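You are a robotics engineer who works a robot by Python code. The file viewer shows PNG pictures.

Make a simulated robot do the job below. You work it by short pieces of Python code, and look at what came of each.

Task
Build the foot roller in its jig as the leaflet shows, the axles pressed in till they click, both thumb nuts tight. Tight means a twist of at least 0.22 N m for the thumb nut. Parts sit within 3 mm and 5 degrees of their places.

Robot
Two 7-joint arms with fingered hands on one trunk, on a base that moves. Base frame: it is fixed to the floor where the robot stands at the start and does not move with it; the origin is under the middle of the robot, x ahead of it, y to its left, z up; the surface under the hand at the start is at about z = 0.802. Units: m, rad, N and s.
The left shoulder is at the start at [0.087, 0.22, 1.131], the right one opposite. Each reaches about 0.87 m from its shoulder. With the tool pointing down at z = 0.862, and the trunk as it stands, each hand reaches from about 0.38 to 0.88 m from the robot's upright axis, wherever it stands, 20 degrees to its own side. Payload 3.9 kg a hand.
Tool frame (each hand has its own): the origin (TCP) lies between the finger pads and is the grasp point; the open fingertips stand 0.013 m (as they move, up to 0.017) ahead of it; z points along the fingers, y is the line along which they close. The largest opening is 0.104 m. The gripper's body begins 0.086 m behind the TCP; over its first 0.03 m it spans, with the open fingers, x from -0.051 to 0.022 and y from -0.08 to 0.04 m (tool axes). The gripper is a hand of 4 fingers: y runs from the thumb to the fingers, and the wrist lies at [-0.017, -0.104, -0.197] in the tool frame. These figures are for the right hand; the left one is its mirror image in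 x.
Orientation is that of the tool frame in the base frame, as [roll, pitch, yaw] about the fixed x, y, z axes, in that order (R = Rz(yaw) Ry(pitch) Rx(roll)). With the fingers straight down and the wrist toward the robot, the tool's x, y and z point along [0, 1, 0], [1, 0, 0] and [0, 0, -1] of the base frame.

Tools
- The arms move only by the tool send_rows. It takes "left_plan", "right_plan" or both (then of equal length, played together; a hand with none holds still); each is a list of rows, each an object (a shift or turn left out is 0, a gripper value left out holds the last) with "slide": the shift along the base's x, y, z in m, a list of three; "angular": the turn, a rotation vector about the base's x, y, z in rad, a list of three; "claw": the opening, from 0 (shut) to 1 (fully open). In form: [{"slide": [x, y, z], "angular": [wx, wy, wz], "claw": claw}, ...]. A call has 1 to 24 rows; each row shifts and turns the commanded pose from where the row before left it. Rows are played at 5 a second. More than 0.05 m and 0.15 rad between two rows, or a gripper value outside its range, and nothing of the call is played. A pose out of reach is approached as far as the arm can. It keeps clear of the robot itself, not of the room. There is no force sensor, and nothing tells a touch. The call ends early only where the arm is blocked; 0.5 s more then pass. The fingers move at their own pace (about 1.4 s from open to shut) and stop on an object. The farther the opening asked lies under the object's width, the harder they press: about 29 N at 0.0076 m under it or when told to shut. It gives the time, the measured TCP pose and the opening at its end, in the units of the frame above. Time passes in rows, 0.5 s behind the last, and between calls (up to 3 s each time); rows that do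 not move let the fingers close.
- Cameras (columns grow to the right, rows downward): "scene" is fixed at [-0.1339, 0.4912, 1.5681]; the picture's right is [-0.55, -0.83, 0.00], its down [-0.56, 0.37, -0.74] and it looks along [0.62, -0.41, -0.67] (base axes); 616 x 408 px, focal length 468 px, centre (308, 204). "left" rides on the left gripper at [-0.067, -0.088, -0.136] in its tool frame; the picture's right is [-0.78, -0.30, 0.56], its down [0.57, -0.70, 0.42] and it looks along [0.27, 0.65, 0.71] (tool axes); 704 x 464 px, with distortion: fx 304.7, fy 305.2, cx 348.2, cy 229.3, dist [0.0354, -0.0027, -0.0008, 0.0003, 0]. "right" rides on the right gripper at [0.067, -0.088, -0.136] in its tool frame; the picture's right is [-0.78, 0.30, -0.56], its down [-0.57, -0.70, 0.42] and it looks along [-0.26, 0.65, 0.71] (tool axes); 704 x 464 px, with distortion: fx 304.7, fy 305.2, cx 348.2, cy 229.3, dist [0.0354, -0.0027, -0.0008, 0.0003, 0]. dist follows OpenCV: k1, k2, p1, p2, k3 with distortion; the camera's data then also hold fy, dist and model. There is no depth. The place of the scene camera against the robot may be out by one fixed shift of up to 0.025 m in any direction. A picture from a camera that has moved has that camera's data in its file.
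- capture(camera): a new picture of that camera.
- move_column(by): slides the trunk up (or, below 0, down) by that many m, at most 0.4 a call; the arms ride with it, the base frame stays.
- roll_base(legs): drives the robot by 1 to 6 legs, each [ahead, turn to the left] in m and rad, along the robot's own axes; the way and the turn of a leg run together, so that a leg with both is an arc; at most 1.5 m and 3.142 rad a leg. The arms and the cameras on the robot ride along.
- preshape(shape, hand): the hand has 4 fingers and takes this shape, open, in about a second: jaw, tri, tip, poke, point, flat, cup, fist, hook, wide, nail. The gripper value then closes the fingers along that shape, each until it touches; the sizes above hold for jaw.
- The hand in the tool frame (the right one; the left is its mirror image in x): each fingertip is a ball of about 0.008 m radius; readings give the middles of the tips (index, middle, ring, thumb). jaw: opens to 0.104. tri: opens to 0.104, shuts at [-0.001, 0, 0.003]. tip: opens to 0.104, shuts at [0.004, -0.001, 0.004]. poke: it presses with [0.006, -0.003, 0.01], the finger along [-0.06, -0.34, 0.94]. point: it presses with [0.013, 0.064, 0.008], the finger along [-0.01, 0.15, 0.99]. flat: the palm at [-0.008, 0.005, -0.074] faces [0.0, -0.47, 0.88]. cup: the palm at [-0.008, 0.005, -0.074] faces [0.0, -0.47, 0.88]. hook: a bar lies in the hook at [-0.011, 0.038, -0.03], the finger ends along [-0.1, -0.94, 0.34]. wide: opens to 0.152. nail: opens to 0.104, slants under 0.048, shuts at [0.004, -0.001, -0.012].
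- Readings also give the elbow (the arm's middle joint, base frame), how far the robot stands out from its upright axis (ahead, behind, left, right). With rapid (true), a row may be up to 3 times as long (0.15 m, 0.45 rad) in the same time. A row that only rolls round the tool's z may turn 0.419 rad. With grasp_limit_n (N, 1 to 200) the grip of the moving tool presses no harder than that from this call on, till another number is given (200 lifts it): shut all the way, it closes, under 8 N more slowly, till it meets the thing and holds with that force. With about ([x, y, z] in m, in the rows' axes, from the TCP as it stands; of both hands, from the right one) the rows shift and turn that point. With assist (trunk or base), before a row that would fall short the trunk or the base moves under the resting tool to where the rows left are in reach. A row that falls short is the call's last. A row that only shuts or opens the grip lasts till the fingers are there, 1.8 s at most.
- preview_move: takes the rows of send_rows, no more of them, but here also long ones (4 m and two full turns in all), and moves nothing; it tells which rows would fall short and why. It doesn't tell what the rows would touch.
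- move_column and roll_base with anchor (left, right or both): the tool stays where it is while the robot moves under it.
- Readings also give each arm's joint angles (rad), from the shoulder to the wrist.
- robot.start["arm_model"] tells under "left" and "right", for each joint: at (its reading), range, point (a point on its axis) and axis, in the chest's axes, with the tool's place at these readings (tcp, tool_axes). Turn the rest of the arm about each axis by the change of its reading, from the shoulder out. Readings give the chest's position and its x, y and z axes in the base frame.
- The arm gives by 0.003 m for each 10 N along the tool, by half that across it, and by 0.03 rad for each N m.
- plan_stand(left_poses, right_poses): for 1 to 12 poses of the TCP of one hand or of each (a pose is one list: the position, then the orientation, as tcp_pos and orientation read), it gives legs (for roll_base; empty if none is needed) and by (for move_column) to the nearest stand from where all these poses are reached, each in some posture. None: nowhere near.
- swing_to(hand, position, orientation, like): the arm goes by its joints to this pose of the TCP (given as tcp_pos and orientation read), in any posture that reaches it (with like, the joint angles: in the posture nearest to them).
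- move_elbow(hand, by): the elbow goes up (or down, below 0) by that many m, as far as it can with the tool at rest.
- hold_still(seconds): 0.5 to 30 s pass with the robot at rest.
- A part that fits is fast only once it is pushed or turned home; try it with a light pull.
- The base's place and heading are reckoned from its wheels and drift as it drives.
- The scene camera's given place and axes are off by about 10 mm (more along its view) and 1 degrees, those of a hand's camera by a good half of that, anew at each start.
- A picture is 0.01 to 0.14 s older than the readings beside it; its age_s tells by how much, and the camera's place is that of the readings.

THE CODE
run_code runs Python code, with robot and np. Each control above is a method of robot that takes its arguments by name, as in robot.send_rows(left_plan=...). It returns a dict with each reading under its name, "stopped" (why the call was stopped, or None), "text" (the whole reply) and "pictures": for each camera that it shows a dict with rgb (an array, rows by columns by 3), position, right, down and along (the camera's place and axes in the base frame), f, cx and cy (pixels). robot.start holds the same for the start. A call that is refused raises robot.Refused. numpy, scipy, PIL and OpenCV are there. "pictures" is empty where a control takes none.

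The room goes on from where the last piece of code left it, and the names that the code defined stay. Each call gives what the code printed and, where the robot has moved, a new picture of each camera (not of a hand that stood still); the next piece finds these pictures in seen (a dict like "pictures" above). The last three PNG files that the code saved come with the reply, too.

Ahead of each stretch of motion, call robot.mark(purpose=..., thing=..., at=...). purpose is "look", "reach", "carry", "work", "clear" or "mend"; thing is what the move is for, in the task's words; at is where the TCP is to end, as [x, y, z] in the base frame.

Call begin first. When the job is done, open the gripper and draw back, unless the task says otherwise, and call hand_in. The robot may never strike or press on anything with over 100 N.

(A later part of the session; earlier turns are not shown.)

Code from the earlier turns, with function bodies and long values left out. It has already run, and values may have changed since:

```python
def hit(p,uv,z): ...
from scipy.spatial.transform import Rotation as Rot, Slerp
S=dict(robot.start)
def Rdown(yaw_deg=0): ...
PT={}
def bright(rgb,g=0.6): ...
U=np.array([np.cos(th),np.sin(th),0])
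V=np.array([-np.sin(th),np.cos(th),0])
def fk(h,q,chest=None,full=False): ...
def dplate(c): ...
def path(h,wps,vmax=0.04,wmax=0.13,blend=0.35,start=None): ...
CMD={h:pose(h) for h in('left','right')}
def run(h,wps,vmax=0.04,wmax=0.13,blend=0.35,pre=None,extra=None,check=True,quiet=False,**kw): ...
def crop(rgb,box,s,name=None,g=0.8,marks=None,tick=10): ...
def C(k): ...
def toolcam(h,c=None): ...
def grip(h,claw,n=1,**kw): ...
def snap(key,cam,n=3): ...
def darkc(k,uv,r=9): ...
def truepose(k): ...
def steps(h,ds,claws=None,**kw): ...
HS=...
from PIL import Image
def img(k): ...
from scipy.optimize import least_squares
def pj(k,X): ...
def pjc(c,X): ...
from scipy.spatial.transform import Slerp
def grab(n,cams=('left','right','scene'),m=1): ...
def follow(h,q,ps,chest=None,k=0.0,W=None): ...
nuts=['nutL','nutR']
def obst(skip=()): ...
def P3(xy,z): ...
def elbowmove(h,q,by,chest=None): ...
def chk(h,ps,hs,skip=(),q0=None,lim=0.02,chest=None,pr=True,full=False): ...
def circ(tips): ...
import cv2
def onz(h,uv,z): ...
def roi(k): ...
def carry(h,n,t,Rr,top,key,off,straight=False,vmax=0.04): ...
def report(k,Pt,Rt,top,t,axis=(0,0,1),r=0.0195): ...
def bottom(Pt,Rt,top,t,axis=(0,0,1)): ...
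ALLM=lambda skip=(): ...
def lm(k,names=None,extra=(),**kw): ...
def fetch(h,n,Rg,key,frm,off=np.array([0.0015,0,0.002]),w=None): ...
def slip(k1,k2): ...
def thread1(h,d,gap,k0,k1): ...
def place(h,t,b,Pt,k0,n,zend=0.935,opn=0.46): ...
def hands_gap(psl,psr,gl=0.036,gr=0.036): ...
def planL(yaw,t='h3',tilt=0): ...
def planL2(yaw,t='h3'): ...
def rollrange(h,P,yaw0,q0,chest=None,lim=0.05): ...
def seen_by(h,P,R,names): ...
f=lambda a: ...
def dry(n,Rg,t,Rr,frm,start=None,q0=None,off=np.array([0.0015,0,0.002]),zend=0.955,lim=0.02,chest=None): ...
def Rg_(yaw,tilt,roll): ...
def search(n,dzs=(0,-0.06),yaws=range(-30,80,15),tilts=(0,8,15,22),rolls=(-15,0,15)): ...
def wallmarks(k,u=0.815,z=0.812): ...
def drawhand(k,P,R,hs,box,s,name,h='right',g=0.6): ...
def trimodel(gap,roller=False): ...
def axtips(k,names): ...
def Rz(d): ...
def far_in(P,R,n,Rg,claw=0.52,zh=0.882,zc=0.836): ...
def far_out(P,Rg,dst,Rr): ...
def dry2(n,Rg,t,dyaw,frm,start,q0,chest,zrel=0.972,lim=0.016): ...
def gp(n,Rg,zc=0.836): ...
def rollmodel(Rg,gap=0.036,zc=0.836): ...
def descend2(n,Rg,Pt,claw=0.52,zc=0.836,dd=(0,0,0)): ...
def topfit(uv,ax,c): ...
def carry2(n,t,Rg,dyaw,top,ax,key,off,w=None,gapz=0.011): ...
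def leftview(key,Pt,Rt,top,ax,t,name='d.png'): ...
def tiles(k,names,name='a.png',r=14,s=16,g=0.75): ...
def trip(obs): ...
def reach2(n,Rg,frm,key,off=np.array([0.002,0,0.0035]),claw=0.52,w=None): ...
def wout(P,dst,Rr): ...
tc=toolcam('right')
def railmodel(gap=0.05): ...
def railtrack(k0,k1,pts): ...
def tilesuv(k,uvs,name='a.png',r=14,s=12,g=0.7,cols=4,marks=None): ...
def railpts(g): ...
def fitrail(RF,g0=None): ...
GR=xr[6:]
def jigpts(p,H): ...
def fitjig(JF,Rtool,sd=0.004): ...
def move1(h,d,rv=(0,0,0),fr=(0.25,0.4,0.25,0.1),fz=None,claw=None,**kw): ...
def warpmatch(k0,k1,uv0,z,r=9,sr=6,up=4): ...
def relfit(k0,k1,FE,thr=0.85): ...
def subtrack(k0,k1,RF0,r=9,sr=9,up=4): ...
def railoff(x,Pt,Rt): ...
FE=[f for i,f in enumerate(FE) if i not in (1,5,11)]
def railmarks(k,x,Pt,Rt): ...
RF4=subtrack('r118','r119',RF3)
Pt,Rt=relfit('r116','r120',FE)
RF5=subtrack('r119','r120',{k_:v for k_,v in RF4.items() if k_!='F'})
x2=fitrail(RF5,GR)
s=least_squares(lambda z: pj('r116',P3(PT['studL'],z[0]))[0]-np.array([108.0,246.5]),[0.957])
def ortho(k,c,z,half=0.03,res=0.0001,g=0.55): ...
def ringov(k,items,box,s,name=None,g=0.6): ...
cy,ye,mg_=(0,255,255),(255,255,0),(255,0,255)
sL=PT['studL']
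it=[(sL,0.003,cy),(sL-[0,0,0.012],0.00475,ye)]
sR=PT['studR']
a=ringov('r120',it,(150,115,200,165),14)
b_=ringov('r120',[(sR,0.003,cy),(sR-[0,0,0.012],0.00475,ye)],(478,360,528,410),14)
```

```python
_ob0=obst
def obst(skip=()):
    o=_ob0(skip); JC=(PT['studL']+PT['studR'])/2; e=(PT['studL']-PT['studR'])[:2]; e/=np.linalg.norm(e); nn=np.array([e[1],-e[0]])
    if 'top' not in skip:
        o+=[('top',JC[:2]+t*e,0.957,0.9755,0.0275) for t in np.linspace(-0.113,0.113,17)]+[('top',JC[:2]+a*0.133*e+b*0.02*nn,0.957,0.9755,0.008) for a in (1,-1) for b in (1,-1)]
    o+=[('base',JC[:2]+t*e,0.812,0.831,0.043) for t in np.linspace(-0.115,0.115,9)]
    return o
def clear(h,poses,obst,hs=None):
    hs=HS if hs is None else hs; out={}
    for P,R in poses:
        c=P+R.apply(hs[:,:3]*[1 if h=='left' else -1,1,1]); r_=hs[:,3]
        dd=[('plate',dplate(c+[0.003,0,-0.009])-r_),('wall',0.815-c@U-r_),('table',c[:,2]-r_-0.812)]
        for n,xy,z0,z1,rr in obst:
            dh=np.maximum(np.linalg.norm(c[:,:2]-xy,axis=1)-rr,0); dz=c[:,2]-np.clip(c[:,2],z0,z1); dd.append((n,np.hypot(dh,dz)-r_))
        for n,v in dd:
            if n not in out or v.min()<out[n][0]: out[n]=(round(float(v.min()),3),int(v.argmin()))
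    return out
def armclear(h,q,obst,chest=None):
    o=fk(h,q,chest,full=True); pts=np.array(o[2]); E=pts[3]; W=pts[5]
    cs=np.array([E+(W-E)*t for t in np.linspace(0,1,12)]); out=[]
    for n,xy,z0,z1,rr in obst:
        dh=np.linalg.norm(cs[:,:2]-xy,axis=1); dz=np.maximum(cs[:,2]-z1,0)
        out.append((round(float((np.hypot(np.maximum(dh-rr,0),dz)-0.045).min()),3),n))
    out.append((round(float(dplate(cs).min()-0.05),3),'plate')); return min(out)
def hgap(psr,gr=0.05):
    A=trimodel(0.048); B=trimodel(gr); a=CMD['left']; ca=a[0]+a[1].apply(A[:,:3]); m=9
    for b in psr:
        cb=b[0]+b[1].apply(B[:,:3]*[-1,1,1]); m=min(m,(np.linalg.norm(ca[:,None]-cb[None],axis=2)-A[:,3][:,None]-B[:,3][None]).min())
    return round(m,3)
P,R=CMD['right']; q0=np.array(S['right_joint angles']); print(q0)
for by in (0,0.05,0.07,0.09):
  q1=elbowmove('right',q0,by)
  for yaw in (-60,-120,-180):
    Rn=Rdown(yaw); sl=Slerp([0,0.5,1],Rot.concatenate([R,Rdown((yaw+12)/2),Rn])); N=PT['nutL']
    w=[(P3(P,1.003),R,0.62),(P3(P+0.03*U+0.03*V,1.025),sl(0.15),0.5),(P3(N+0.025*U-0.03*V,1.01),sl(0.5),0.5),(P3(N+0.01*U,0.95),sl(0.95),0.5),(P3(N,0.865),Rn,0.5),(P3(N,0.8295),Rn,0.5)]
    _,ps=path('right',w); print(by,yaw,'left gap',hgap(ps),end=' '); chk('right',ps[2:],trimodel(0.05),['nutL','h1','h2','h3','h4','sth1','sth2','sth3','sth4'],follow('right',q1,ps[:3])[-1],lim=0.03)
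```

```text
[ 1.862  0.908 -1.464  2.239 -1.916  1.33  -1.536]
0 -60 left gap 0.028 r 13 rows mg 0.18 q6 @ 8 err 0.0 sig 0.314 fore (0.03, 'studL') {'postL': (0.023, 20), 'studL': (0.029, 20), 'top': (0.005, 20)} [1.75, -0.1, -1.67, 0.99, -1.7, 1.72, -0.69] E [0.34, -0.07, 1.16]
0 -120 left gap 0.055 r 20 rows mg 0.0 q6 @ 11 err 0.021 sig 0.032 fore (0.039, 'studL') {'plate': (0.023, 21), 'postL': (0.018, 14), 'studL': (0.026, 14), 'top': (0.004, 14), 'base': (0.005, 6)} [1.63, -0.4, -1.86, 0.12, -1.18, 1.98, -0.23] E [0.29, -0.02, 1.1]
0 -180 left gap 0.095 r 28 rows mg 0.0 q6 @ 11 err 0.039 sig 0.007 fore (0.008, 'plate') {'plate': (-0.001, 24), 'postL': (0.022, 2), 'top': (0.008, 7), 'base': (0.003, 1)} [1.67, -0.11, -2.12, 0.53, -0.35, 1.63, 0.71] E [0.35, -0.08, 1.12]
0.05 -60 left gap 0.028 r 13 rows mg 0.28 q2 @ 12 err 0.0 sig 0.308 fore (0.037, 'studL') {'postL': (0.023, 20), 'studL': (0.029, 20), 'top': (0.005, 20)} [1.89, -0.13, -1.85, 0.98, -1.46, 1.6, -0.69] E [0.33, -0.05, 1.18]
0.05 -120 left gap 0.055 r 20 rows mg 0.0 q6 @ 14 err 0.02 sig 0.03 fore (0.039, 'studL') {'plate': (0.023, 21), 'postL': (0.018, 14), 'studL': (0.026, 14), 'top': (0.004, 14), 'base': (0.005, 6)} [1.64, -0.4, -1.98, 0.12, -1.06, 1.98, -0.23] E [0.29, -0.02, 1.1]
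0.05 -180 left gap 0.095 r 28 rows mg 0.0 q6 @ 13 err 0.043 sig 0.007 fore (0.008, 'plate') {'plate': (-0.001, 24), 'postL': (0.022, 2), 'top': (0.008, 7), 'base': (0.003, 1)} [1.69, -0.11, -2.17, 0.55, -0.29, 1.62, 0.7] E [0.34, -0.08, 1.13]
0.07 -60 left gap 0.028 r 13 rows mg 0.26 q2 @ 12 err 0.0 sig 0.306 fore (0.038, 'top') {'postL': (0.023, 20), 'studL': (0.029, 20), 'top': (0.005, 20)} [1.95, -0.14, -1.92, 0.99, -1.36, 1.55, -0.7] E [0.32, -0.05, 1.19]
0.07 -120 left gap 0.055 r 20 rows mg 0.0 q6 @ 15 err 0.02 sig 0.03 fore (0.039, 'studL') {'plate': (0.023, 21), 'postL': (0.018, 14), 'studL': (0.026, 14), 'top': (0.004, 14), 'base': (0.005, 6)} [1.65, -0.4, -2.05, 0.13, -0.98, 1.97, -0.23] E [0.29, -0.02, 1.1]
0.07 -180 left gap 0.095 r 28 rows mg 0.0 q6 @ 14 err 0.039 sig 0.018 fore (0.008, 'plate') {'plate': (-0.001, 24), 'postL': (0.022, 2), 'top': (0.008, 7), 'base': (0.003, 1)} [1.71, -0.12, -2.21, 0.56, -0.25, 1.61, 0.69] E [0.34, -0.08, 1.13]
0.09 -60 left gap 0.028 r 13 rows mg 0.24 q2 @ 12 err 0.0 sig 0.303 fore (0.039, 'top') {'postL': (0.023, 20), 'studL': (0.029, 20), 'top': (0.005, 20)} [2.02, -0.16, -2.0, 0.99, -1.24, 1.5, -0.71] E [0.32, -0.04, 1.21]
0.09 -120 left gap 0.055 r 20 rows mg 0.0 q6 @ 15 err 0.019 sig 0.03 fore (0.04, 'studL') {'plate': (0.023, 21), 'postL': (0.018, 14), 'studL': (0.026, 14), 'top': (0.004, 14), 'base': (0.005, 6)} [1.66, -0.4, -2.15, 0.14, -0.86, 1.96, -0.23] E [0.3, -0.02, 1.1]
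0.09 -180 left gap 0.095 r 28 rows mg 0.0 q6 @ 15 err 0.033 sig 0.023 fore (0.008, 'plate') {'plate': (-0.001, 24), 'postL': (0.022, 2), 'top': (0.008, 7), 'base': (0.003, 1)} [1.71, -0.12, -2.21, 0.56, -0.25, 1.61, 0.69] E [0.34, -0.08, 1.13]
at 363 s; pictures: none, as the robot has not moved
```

```python
SK=['h1','h2','h3','h4','sth1','sth2','sth3','sth4']
N=PT['nutR']; P,R=CMD['right']
for by in (0,0.06):
  q1=elbowmove('right',q0,by)
  for yaw in (-6,24,40,54):
    Rn=Rdown(yaw); sl=Slerp([0,1],Rot.concatenate([R,Rn]))
    w=[(P3(P,1.008),R,0.62),(P3(P+0.012*U-0.06*V,1.02),sl(0.15),0.5),(np.array([0.425,-0.15,1.015]),sl(0.55),0.5),(P3(N+[0.008,0,0],0.95),sl(0.95),0.5),(P3(N,0.865),Rn,0.5),(P3(N,0.8295),Rn,0.5)]
    _,ps=path('right',w); print(by,yaw,end=' '); q=chk('right',ps[2:],trimodel(0.05),['nutR']+SK,follow('right',q1,ps[:3])[-1],lim=0.03)
    if yaw==24:
        _,p2=path('right',[(P3(N,0.93),Rn,0),(P3(N+0.04*V,1.01),Rn,0),(P3(PT['studR'],1.02),Rdown(30),0),(P3(PT['studR'],1.0),Rdown(30),0)],start=ps[-1]); q=chk('right',p2,trimodel(0.03),['nutR']+SK,q,lim=0.03)
        for b2 in (0,0.03,0.06):
            rr=rollrange('right',P3(PT['studR'],0.995),30,elbowmove('right',q,b2),lim=0.08); print('    ',b2,rr[1],[(o[0],o[1]) for o in rr[2]])
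```

```text
0 -6 r 11 rows mg 0.0 q4 @ 7 err 0.003 sig 0.292 fore (0.115, 'top') {'studR': (0.027, 15), 'top': (0.022, 0)} [1.38, 1.7, -1.72, 2.48, -2.44, 0.98, -1.6] E [0.17, -0.49, 1.21]
0 24 r 11 rows mg 0.1 q4 @ 6 err 0.0 sig 0.169 fore (0.148, 'top') {'studR': (0.028, 15), 'top': (0.022, 0)} [1.33, 1.84, -1.76, 2.36, -2.13, 0.49, -2.44] E [0.12, -0.5, 1.22]
r 9 rows mg 0.05 q4 @ 4 err 0.0 sig 0.174 fore (0.154, 'top') {'studR': (0.013, 15), 'top': (0.012, 0)} [1.7, 1.58, -1.45, 2.36, -1.65, 0.93, -2.41] E [0.2, -0.47, 1.25]
     0 [1.69, 1.58, -1.46, 2.36, -1.66, 0.92, -2.4] [(46, 'q7'), (-66, 'q6')]
     0.03 [2.0, 1.57, -1.79, 2.36, -1.64, 0.83, -2.39] [(46, 'q7'), (-298, 'q3')]
     0.06 [2.3, 1.52, -2.12, 2.35, -1.6, 0.72, -2.39] [(38, 'q7'), (-234, 'q3')]
0 40 r 11 rows mg 0.0 q7 @ 5 err 0.015 sig 0.122 fore (0.16, 'top') {'studR': (0.028, 15), 'top': (0.022, 0)} [1.34, 1.85, -1.88, 2.24, -1.56, 0.32, -3.0] E [0.12, -0.5, 1.22]
0 54 r 11 rows mg 0.0 q7 @ 4 err 0.039 sig 0.17 fore (0.171, 'top') {'studR': (0.027, 15), 'top': (0.022, 0)} [0.93, 1.8, -1.48, 2.13, -1.06, 0.41, -3.0] E [0.13, -0.5, 1.2]
0.06 -6 r 11 rows mg 0.0 q4 @ 7 err 0.0 sig 0.265 fore (0.115, 'top') {'studR': (0.027, 15), 'top': (0.022, 0)} [1.71, 1.65, -2.07, 2.47, -2.47, 0.95, -1.51] E [0.18, -0.48, 1.24]
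0.06 24 r 11 rows mg 0.11 q4 @ 6 err 0.0 sig 0.155 fore (0.148, 'top') {'studR': (0.028, 15), 'top': (0.022, 0)} [1.67, 1.82, -2.12, 2.35, -2.17, 0.47, -2.4] E [0.13, -0.49, 1.23]
r 9 rows mg 0.05 q4 @ 4 err 0.0 sig 0.164 fore (0.154, 'top') {'studR': (0.013, 15), 'top': (0.012, 0)} [2.03, 1.58, -1.81, 2.35, -1.62, 0.83, -2.4] E [0.19, -0.46, 1.28]
     0 [2.02, 1.57, -1.81, 2.36, -1.63, 0.82, -2.39] [(46, 'q7'), (-290, 'q3')]
     0.03 [2.29, 1.53, -2.11, 2.35, -1.6, 0.73, -2.39] [(38, 'q7'), (-234, 'q3')]
     0.06 [2.52, 1.44, -2.37, 2.34, -1.54, 0.61, -2.39] [(38, 'q7'), (-154, 'q3')]
0.06 40 r 11 rows mg 0.0 q7 @ 5 err 0.015 sig 0.113 fore (0.16, 'top') {'studR': (0.028, 15), 'top': (0.022, 0)} [1.64, 1.83, -2.21, 2.23, -1.55, 0.29, -3.0] E [0.13, -0.5, 1.23]
0.06 54 r 11 rows mg 0.0 q7 @ 4 err 0.04 sig 0.168 fore (0.171, 'top') {'studR': (0.027, 15), 'top': (0.022, 0)} [1.1, 1.8, -1.67, 2.13, -1.03, 0.4, -3.0] E [0.13, -0.5, 1.21]
at 363 s; pictures: none, as the robot has not moved
```

```python
N=PT['nutR']; P,R=CMD['right']; Rn=Rdown(17); sl=Slerp([0,1],Rot.concatenate([R,Rn])); offN=np.array([0.003,-0.0005,0.0015])
w=[(P3(P,1.012),R,0.62),(P3(P+0.014*U-0.06*V,1.024),sl(0.15),0.5),(np.array([0.44,-0.15,1.018]),sl(0.55),0.5),(P3(N+[0.03,0,0],0.945),sl(0.95),0.5),(P3(N,0.862)-offN,Rn,0.5)]
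_,ps=path('right',w); o=chk('right',ps[1:],trimodel(0.062),['nutR']+SK,follow('right',q0,ps[:2])[-1],full=True,lim=0.03)
_,p2=path('right',[(P3(N,0.8295)-offN,Rn)],start=ps[-1]); chk('right',p2,trimodel(0.05),['nutR']+SK,o[0],lim=0.03)
assert o[1]>0.04 and o[4]<0.002
robot.mark(purpose='clear',thing='top rail',at=[float(P[0]),float(P[1]),1.012])
grip('right',0.62); snap('r121','right',1)
robot.mark(purpose='reach',thing='thumb nut',at=[float(N[0]),float(N[1]),0.8295])
run('right',w)
grab(122,('right','scene','left'),3); Pt,Rt=lm('r122',['nutR'],open=True)
crop(img('r122'),(0,0,704,464),2,'a.png',g=0.6,marks=pj('r122',[PT['nutR']]))
Image.fromarray(ortho('r122',PT['nutR'],0.831,0.03)).save('b.png')
crop(img('s122'),(290,130,470,290),6,'c.png',g=0.7,marks=pj('s122',[PT['studL'],PT['studR']]))
```

```text
r 11 rows mg 0.07 q4 @ 10 err 0.0 sig 0.205 fore (0.153, 'top') {'studR': (0.029, 15), 'top': (0.003, 0)} [1.38, 1.91, -1.71, 2.44, -2.11, 0.61, -2.31] E [0.11, -0.5, 1.23]
r 1 rows mg 0.1 q4 @ 0 err 0.0 sig 0.202 fore (0.142, 'top') {} [1.33, 1.83, -1.74, 2.41, -2.28, 0.6, -2.17] E [0.13, -0.5, 1.22]
opening 0.0638 tips [[0.0106, 0.0399, 0.0032], [-0.0113, 0.0398, 0.0039], [-0.0304, -0.0067, -0.0542], [0.0001, -0.0411, 0.0036]] err [ 1.1 -0.2 -0.4] None 364.8
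12 rows; err mm [ 4.4 -0.3  1.4] rot [ 0.003 -0.003 -0.003]
right [ 0.3988 -0.2247  0.8619] [ 3.138 -0.002  1.865] open 0.0517 q [1.285, 1.899, -1.593, 2.429, -2.1, 0.62, -2.309] elb [0.112, -0.4962, 1.2258]
t 367.7 stopped None chest [0.0002, 0.0004, 1.1329]
r122 [] maxres 0 true-cmd [ 4.7 -1.1  0.6] [-0.0022 -0.003  -0.0018]
at 368 s; pictures: scene, right, a.png, b.png, c.png
```

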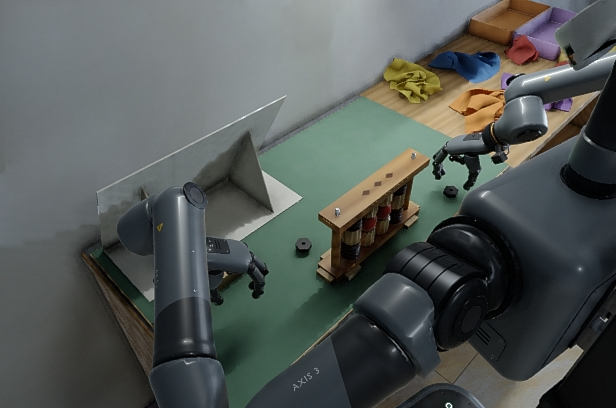

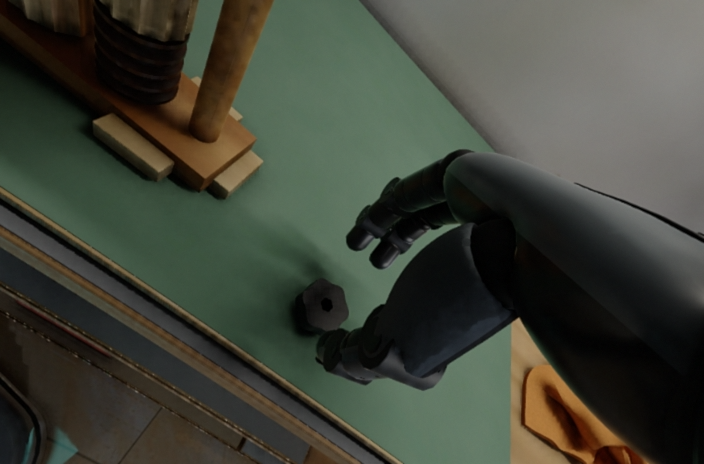

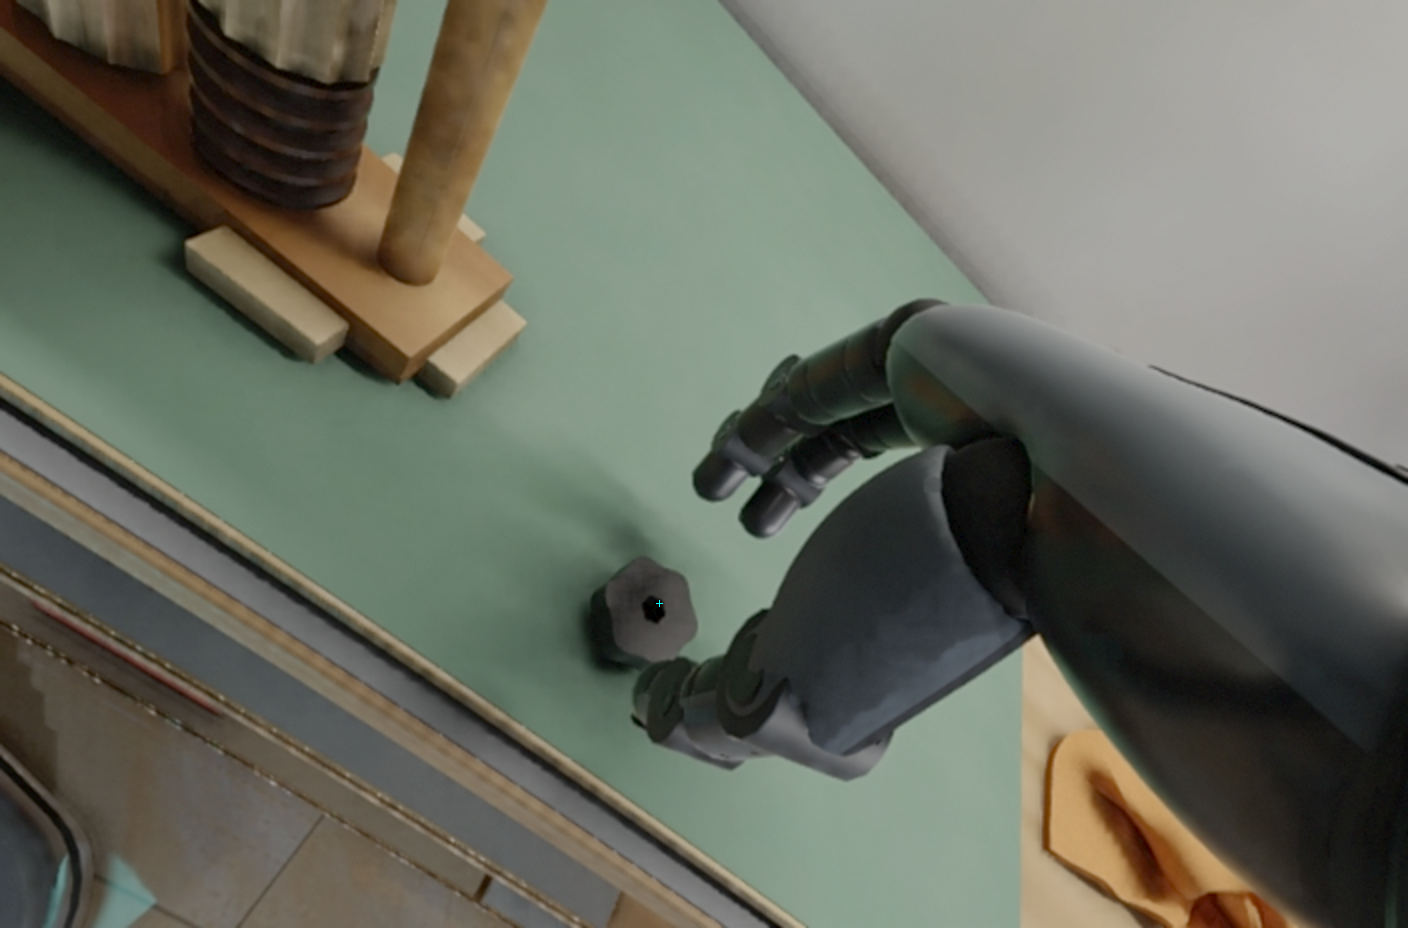

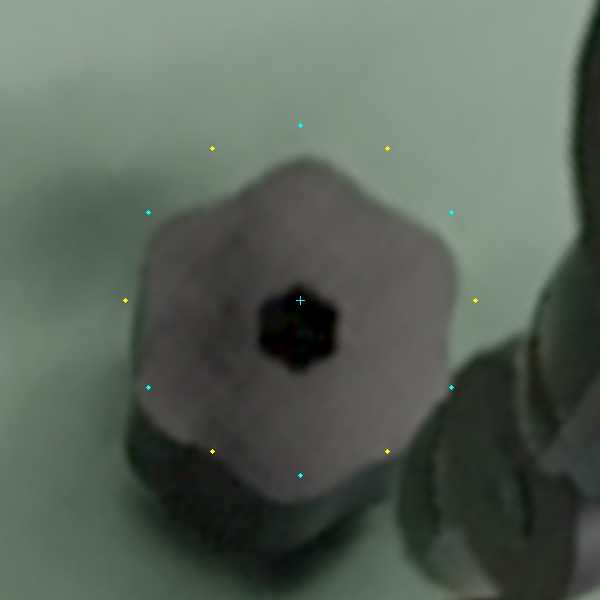

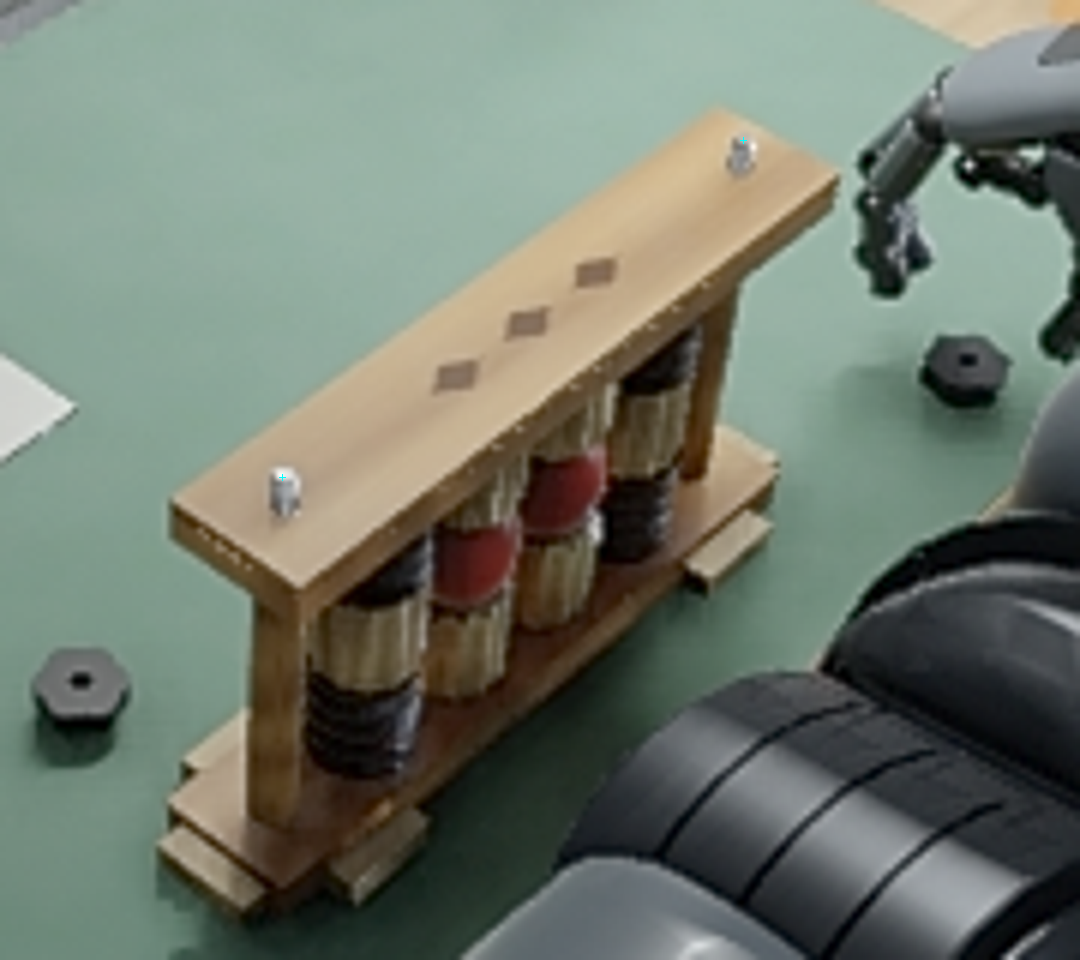

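```python
JC=(PT['studL']+PT['studR'])/2; eJ=PT['studL']-PT['studR']; eJ[2]=0; eJ/=np.linalg.norm(eJ); nJ=np.array([eJ[1],-eJ[0],0])
for nm,a,b_ in (('NR',-1,-1),('FR',-1,1),('NL',1,-1),('FL',1,1)):
    PT['b'+nm]=P3(JC+a*0.14*eJ+b_*0.027*nJ,0.8306); PT['t'+nm]=P3(JC+a*0.14*eJ+b_*0.027*nJ,0.9757)
print(pj('r122',[PT['bNR'],PT['bFR']]))
Pt,Rt=lm('r122',[],extra=[('nutR',(326.6,304.1),0.4),('bNR',(203.3,179.7),0.8),('bFR',(255.8,140.3),0.8)])
Nn=hit(C('r122'),np.array([326.6,304.1]),0.831); print(Nn)
d=P3(Nn,0.8297)-Rn.apply([-0.0005,-0.0008,0])-Pt; print(np.round(d*1000,1)); assert np.linalg.norm(d[:2])<0.006
steps('right',[[0.6*d[0],0.6*d[1],0.2*d[2]],[0.4*d[0],0.4*d[1],0.33*d[2]],[0,0,0.3*d[2]],[0,0,0.17*d[2]]],[0.46]*4)
snap('r123h','right',2)
print('nut in tool if top at z=-0.0013',onz('right',darkc('r123h',pjc(tc,np.array([0,0,-0.0013]))[0],7)[0],-0.0013))
crop(img('r123h'),(280,220,440,380),6,'a.png',g=0.5,marks=pjc(tc,np.array([[-0.0005,-0.0008,-0.0013]])))
```

```text
[[204.759  174.5766]
 [257.1062 134.8712]]
r122 [] maxres 0.74 true-cmd [ 4.9 -0.3  4.5] [-0.0005 -0.0049 -0.0018]
[ 0.3976 -0.2249  0.831 ]
[ -1.1   0.6 -35.3]
err mm [3.8 1.4 0. ] rot [ 0.001 -0.003 -0.003] pos [ 0.3971 -0.2224  0.8252] open 0.0476 None 368.9
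nut in tool if top at z=-0.0013 [-0.0016  0.0007 -0.0013]
at 369 s; pictures: scene, right, a.png
```

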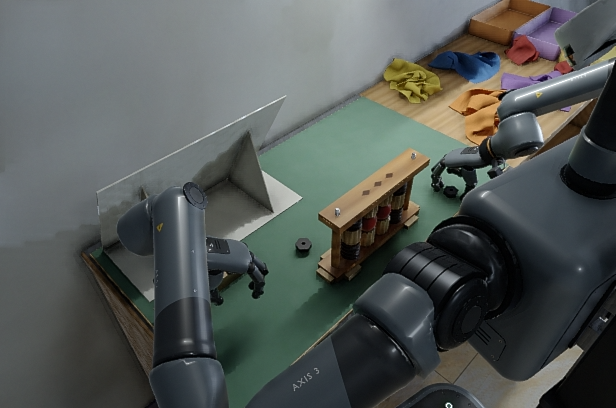

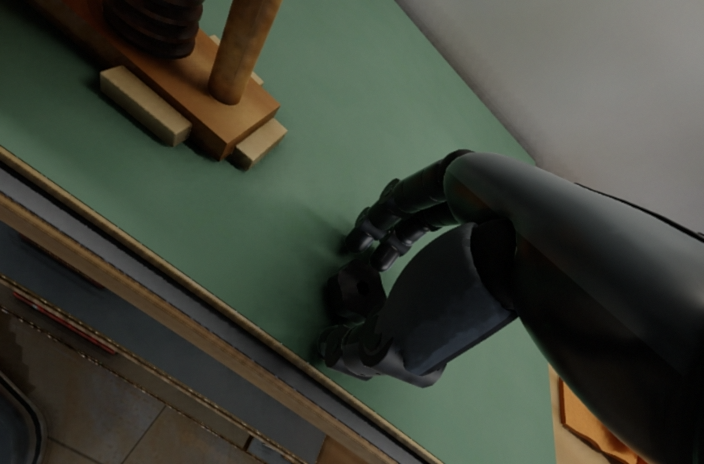

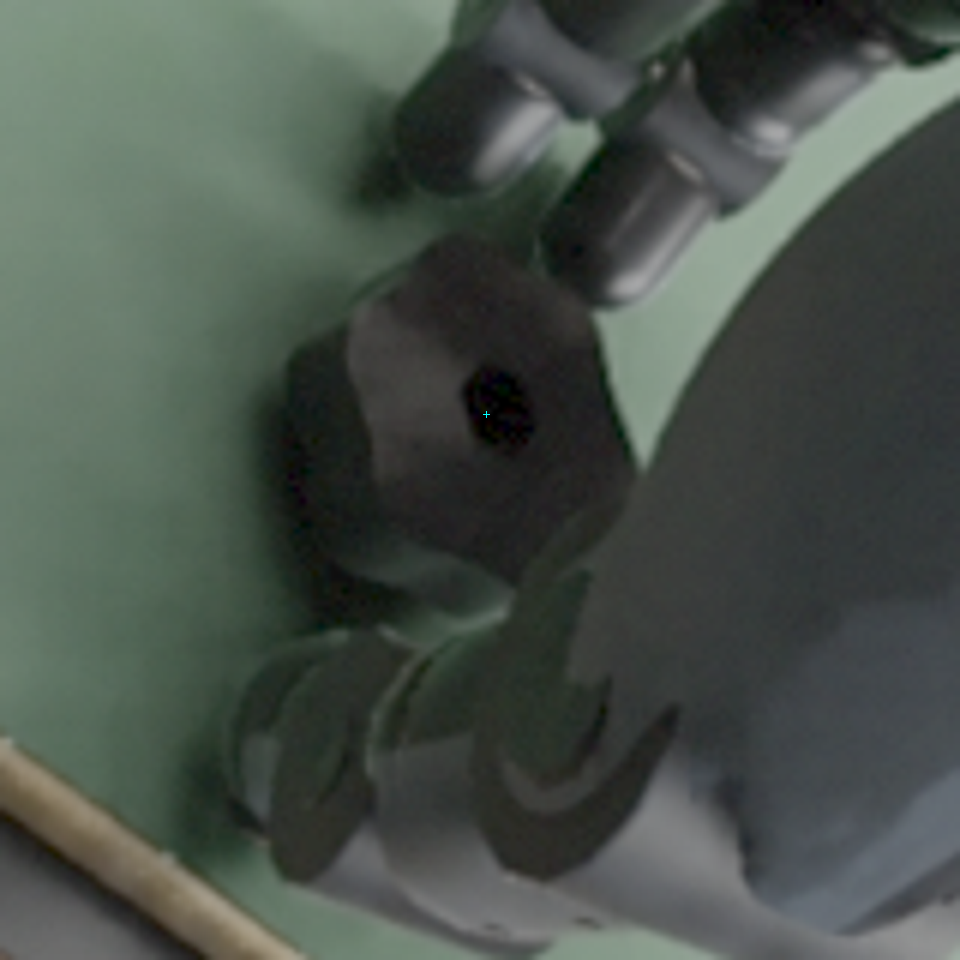

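```python
grip('right',0.0,grasp_limit_n=10)
snap('r123g','right',3); cc=circ(np.array(S['right_fingertips'])); print(cc)
def nutov(k,top,ax=(0,0,1),ang=0,name='a.png',box=(295,235,415,355),s=8,g=0.5,extra=None):
    tc=toolcam('right'); ax=np.array(ax,float); ax/=np.linalg.norm(ax); e1=np.cross([0,1,0],ax); e1/=np.linalg.norm(e1); e2=np.cross(ax,e1)
    im=crop(img(k),box,s,None,g)
    def dot(uv,col,rad=1): cv2.circle(im,(int(round((uv[0]-box[0]+0.5)*s-0.5)),int(round((uv[1]-box[1]+0.5)*s-0.5))),rad,col,-1)
    for z,rf,col in ((0,lambda t:0.0164+0.0011*np.cos(6*(t-np.radians(ang))),cy),(0.0105,lambda t:0.0164+0.0011*np.cos(6*(t-np.radians(ang))),ye),(0.019,lambda t:0.0095,mg_),(0,lambda t:0.0042,cy)):
        for t in np.linspace(0,2*np.pi,48,endpoint=False): dot(pjc(tc,top+ax*z+rf(t)*(np.cos(t)*e2+np.sin(t)*e1))[0],col)
    if extra is not None:
        for uv in extra: dot(uv,(0,255,0),2)
    if name: Image.fromarray(im).save(name)
    return im
uvh=darkc('r123g',pjc(tc,np.array([0,0,-0.003]))[0],7)[0]; print(uvh)
ntop=topfit(uvh,np.array([0,0,1.]),cc[0]); print(ntop)
nutov('r123g',ntop,ang=-20)
```

```text
opening 0.0258 tips [[0.0091, 0.0199, 0.0042], [-0.0111, 0.0193, 0.0034], [-0.0306, -0.0063, -0.0589], [0.0, -0.0237, 0.0025]] err [3.8 1.3 0.2] None 370.6
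(array([-0.0004, -0.0009]), np.float64(0.02283484284794681))
[361.6959 289.9946]
t [-0.0052] res [-0.7594 -1.6496]
[-0.0012 -0.0015 -0.0017]
at 371 s; pictures: scene, right, a.png
```

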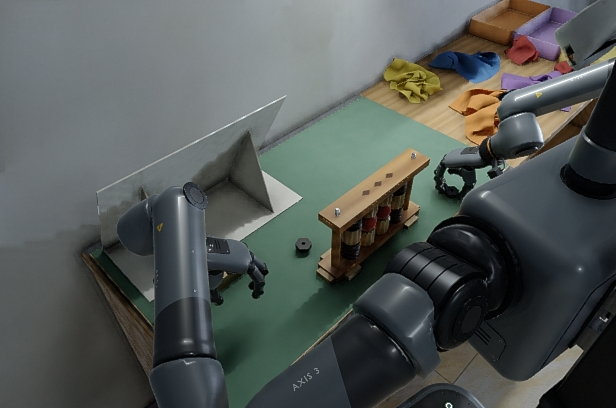

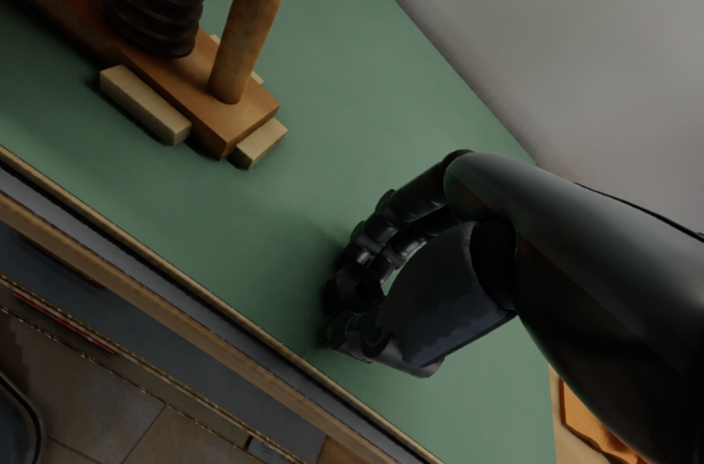

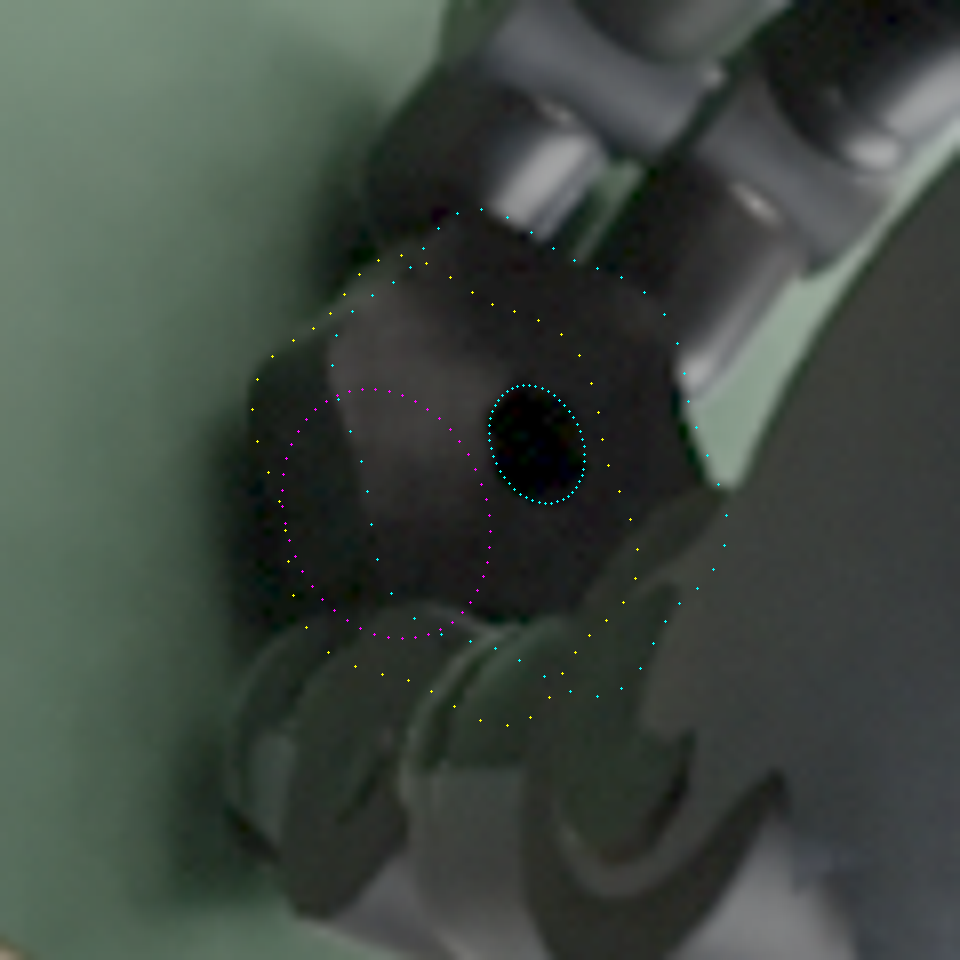

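```python
ntop=np.array([-0.0009,-0.0015,-0.0017]); nuts.remove('nutR')
def nutmodel(gap=0.03): return np.vstack([trimodel(gap),[(0.012*np.cos(t),0.012*np.sin(t),0.0035,0.006) for t in np.linspace(0,2*np.pi,8,endpoint=False)],[(0,0,0.009,0.0095)]])
P,R=CMD['right']; Rs=Rdown(30); sl=Slerp([0,1],Rot.concatenate([R,Rs])); offS=np.array([0.004,-0.0003,0.003])
dst=PT['studR']+[0,0,0.008]-Rs.apply(ntop+[0,0,0.019])-offS
w=[(P+[0.012,0,0.045],R,0),(P3(P+[0.035,0.025,0],0.945),sl(0.3),0),(np.array([0.432,-0.165,1.018]),sl(0.7),0),(dst+[0.005,-0.025,0.012],sl(0.95),0),(dst,Rs,0)]
_,ps=path('right',w,vmax=0.035); o=chk('right',ps,nutmodel(),SK,full=True,lim=0.03)
assert o[1]>0.04 and o[4]<0.002
robot.mark(purpose='carry',thing='thumb nut',at=[float(PT['studR'][0]),float(PT['studR'][1]),1.005])
run('right',w,vmax=0.035)
grab(124,('right','scene','left'),3); print(circ(np.array(S['right_fingertips'])))
for i,v in enumerate((0.036,0,-0.036)): PT['D%d'%(i+1)]=P3(JC+v*eJ,0.9757)
TL=['tNR','tFR','tNL','tFL','D1','D2','D3','studL','studR']
crop(img('r124'),(0,0,704,464),2,'a.png',g=0.6,marks=pj('r124',[PT[n_] for n_ in TL]))
nutov('r124',ntop,ang=-20,name='b.png',extra=pj('r124',[PT['studR']-[0,0,z] for z in (0,0.004,0.008,0.012)]))
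Pt,Rt=truepose('r124')
crop(img('l124'),(95,20,185,100),12,'c.png',g=0.6,marks=pj('l124',[PT['studR'],PT['studL'],Pt+Rt.apply(ntop),Pt+Rt.apply(ntop+[0,0,0.019])]))
```

```text
r 10 rows mg 0.1 q4 @ 0 err 0.0 sig 0.208 fore (0.143, 'top') {'table': (-0.005, 33), 'studR': (0.004, 33), 'top': (0.016, 33)} [1.63, 1.59, -1.34, 2.36, -1.62, 0.97, -2.42] E [0.2, -0.47, 1.25]
10 rows; err mm [ 2.2  0.3 -1.1] rot [ 0.    -0.003  0.002]
right [ 0.4105 -0.0873  1.0091] [3.139 0.001 2.096] open 0.025 q [1.651, 1.578, -1.356, 2.347, -1.621, 0.969, -2.424] elb [0.1985, -0.4683, 1.246]
t 373.2 stopped None chest [0.0001, 0.0002, 1.131]
(array([-0.002 , -0.0006]), np.float64(0.021928424746615095))
at 373 s; pictures: scene, right, a.png, b.png, c.png
```

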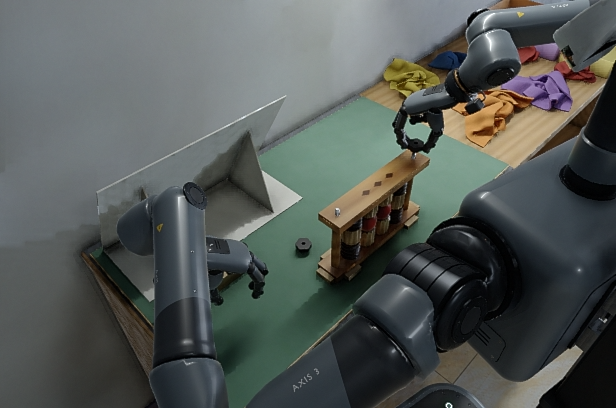

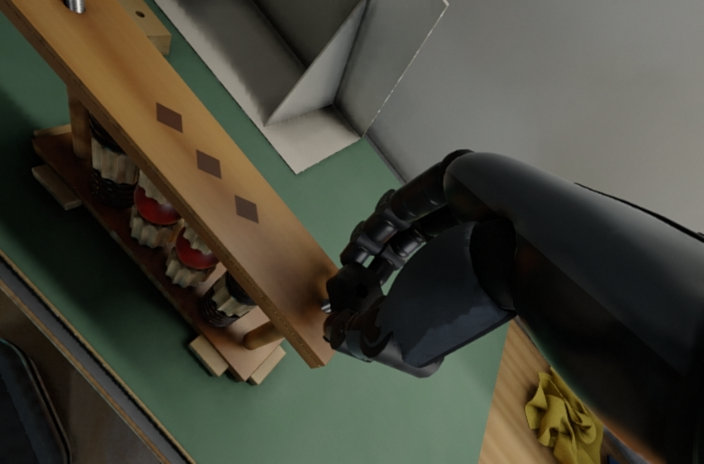

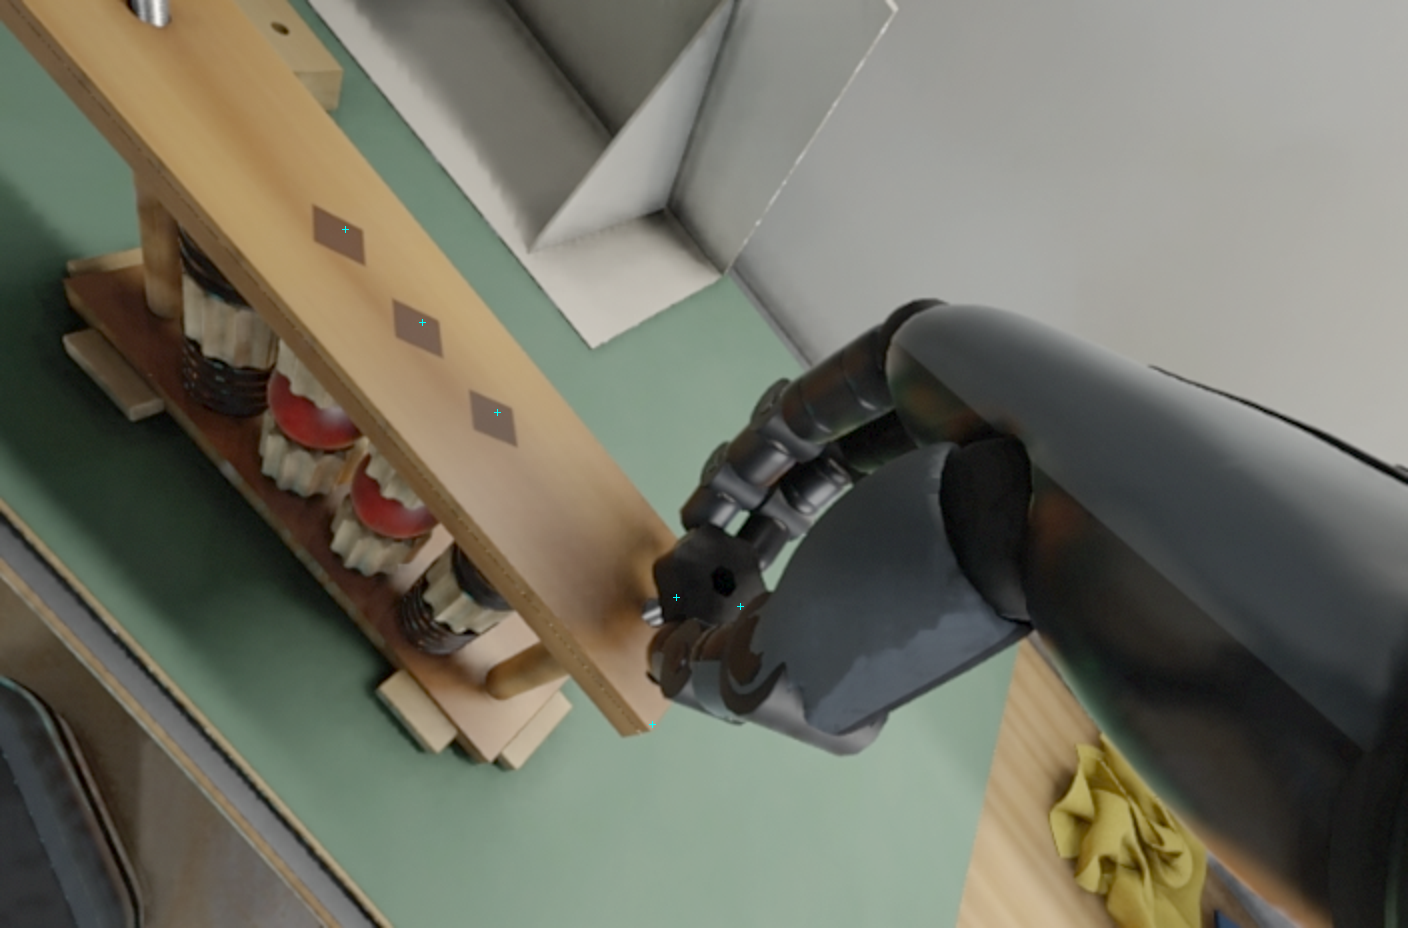

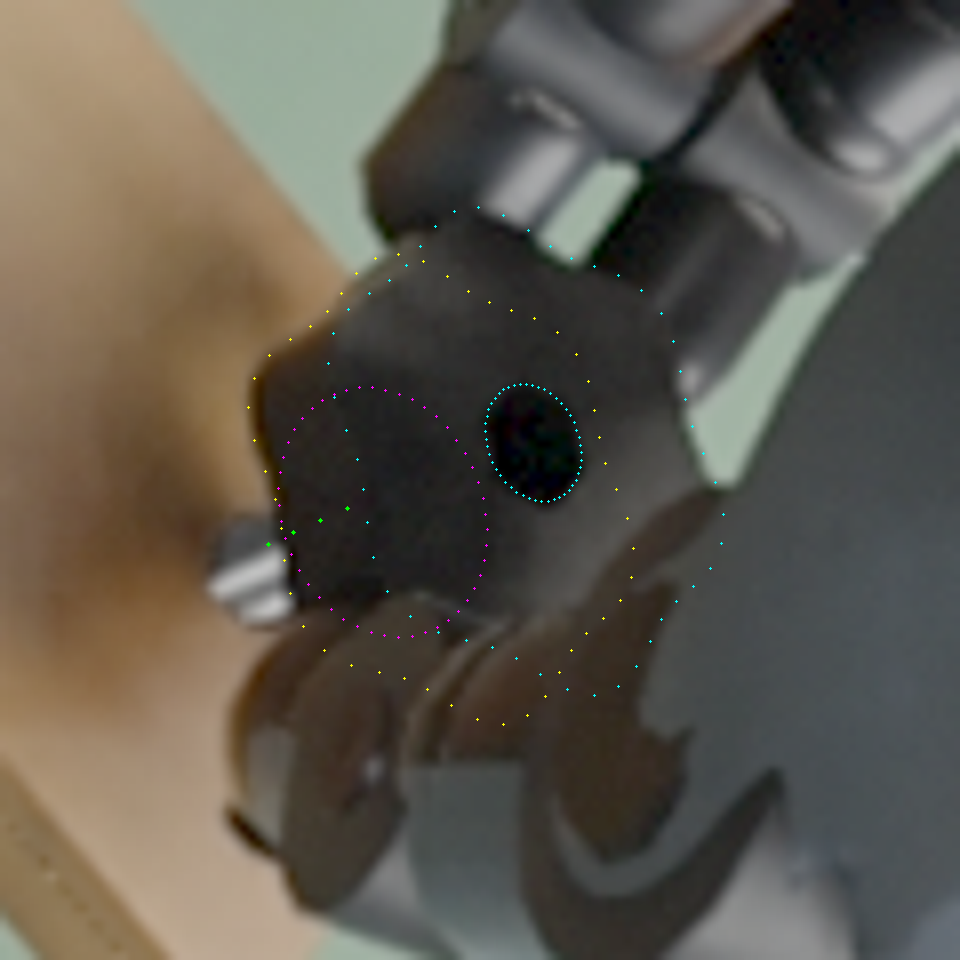

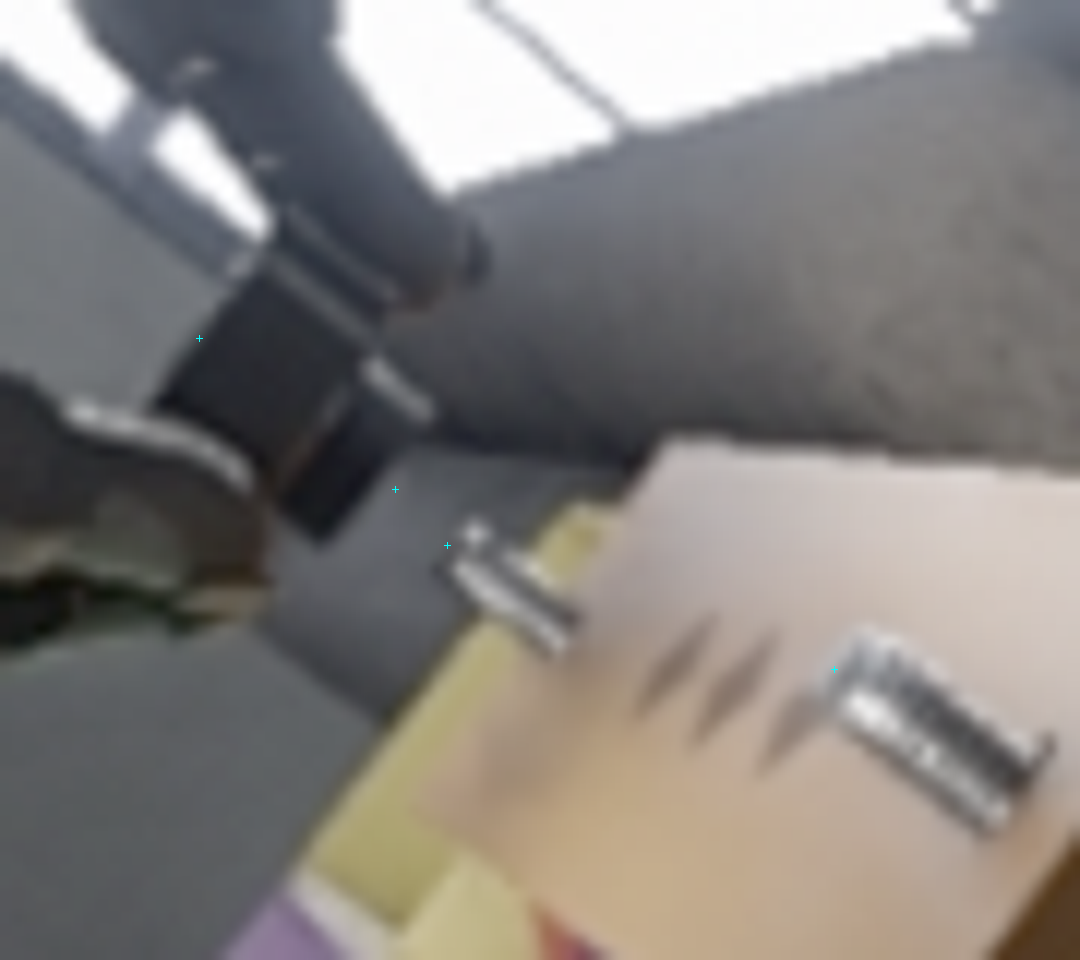

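```python
PT['sbR']=P3(PT['studR'],0.9757); PT['sbL']=P3(PT['studL'],0.9757)
Pt,Rt=lm('r124',[],extra=[('D1',(169.2,117.2),0.8),('D2',(208.5,163.7),0.8),('D3',(246.5,208.7),0.8),('sbR',(326.4,305.7),0.4),('tNR',(324.3,365.3),0.8)])
ntop=np.array([-0.0011,-0.0015,-0.0017])
bn=Pt+Rt.apply(ntop+[0,0,0.018])-PT['studR']; print('nut bottom - stud tip',np.round(bn*1000,1),'U',round(bn@U*1000,1),'V',round(bn@V*1000,1))
nutov('r124',ntop,ang=-20,name='b.png',extra=pj('r124',[PT['studR']-[0,0,z] for z in (0,0.004,0.008,0.012)]))
crop(img('s124'),(395,125,435,170),20,'c.png',g=0.6,marks=pj('s124',[PT['studR'],Pt+Rt.apply(ntop),Pt+Rt.apply(ntop+[0,0,0.018])]))
pv=robot.preview_move(right_plan=[{'slide':[0,0,-0.012]}]+[{'angular':[0,0,-0.4]}]*14); print(pv['text'][:500])
print(S["right joints allow a turn about the tool's z of"])
```

```text
r124 [] maxres 0.44 true-cmd [ 4.2 -0.3  1.7] [-0.0019 -0.0033  0.0024]
nut bottom - stud tip [ 0.3 -0.2  7.7] U 0.3 V -0.2
every row is in reach
right fingertips at the last pose, as now bent (base frame): [[0.409, -0.066, 0.994], [0.428, -0.072, 0.994], [0.437, -0.102, 1.062], [0.401, -0.108, 0.995]]
[5.76, -0.349]
at 373 s; pictures: scene, b.png, c.png
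```

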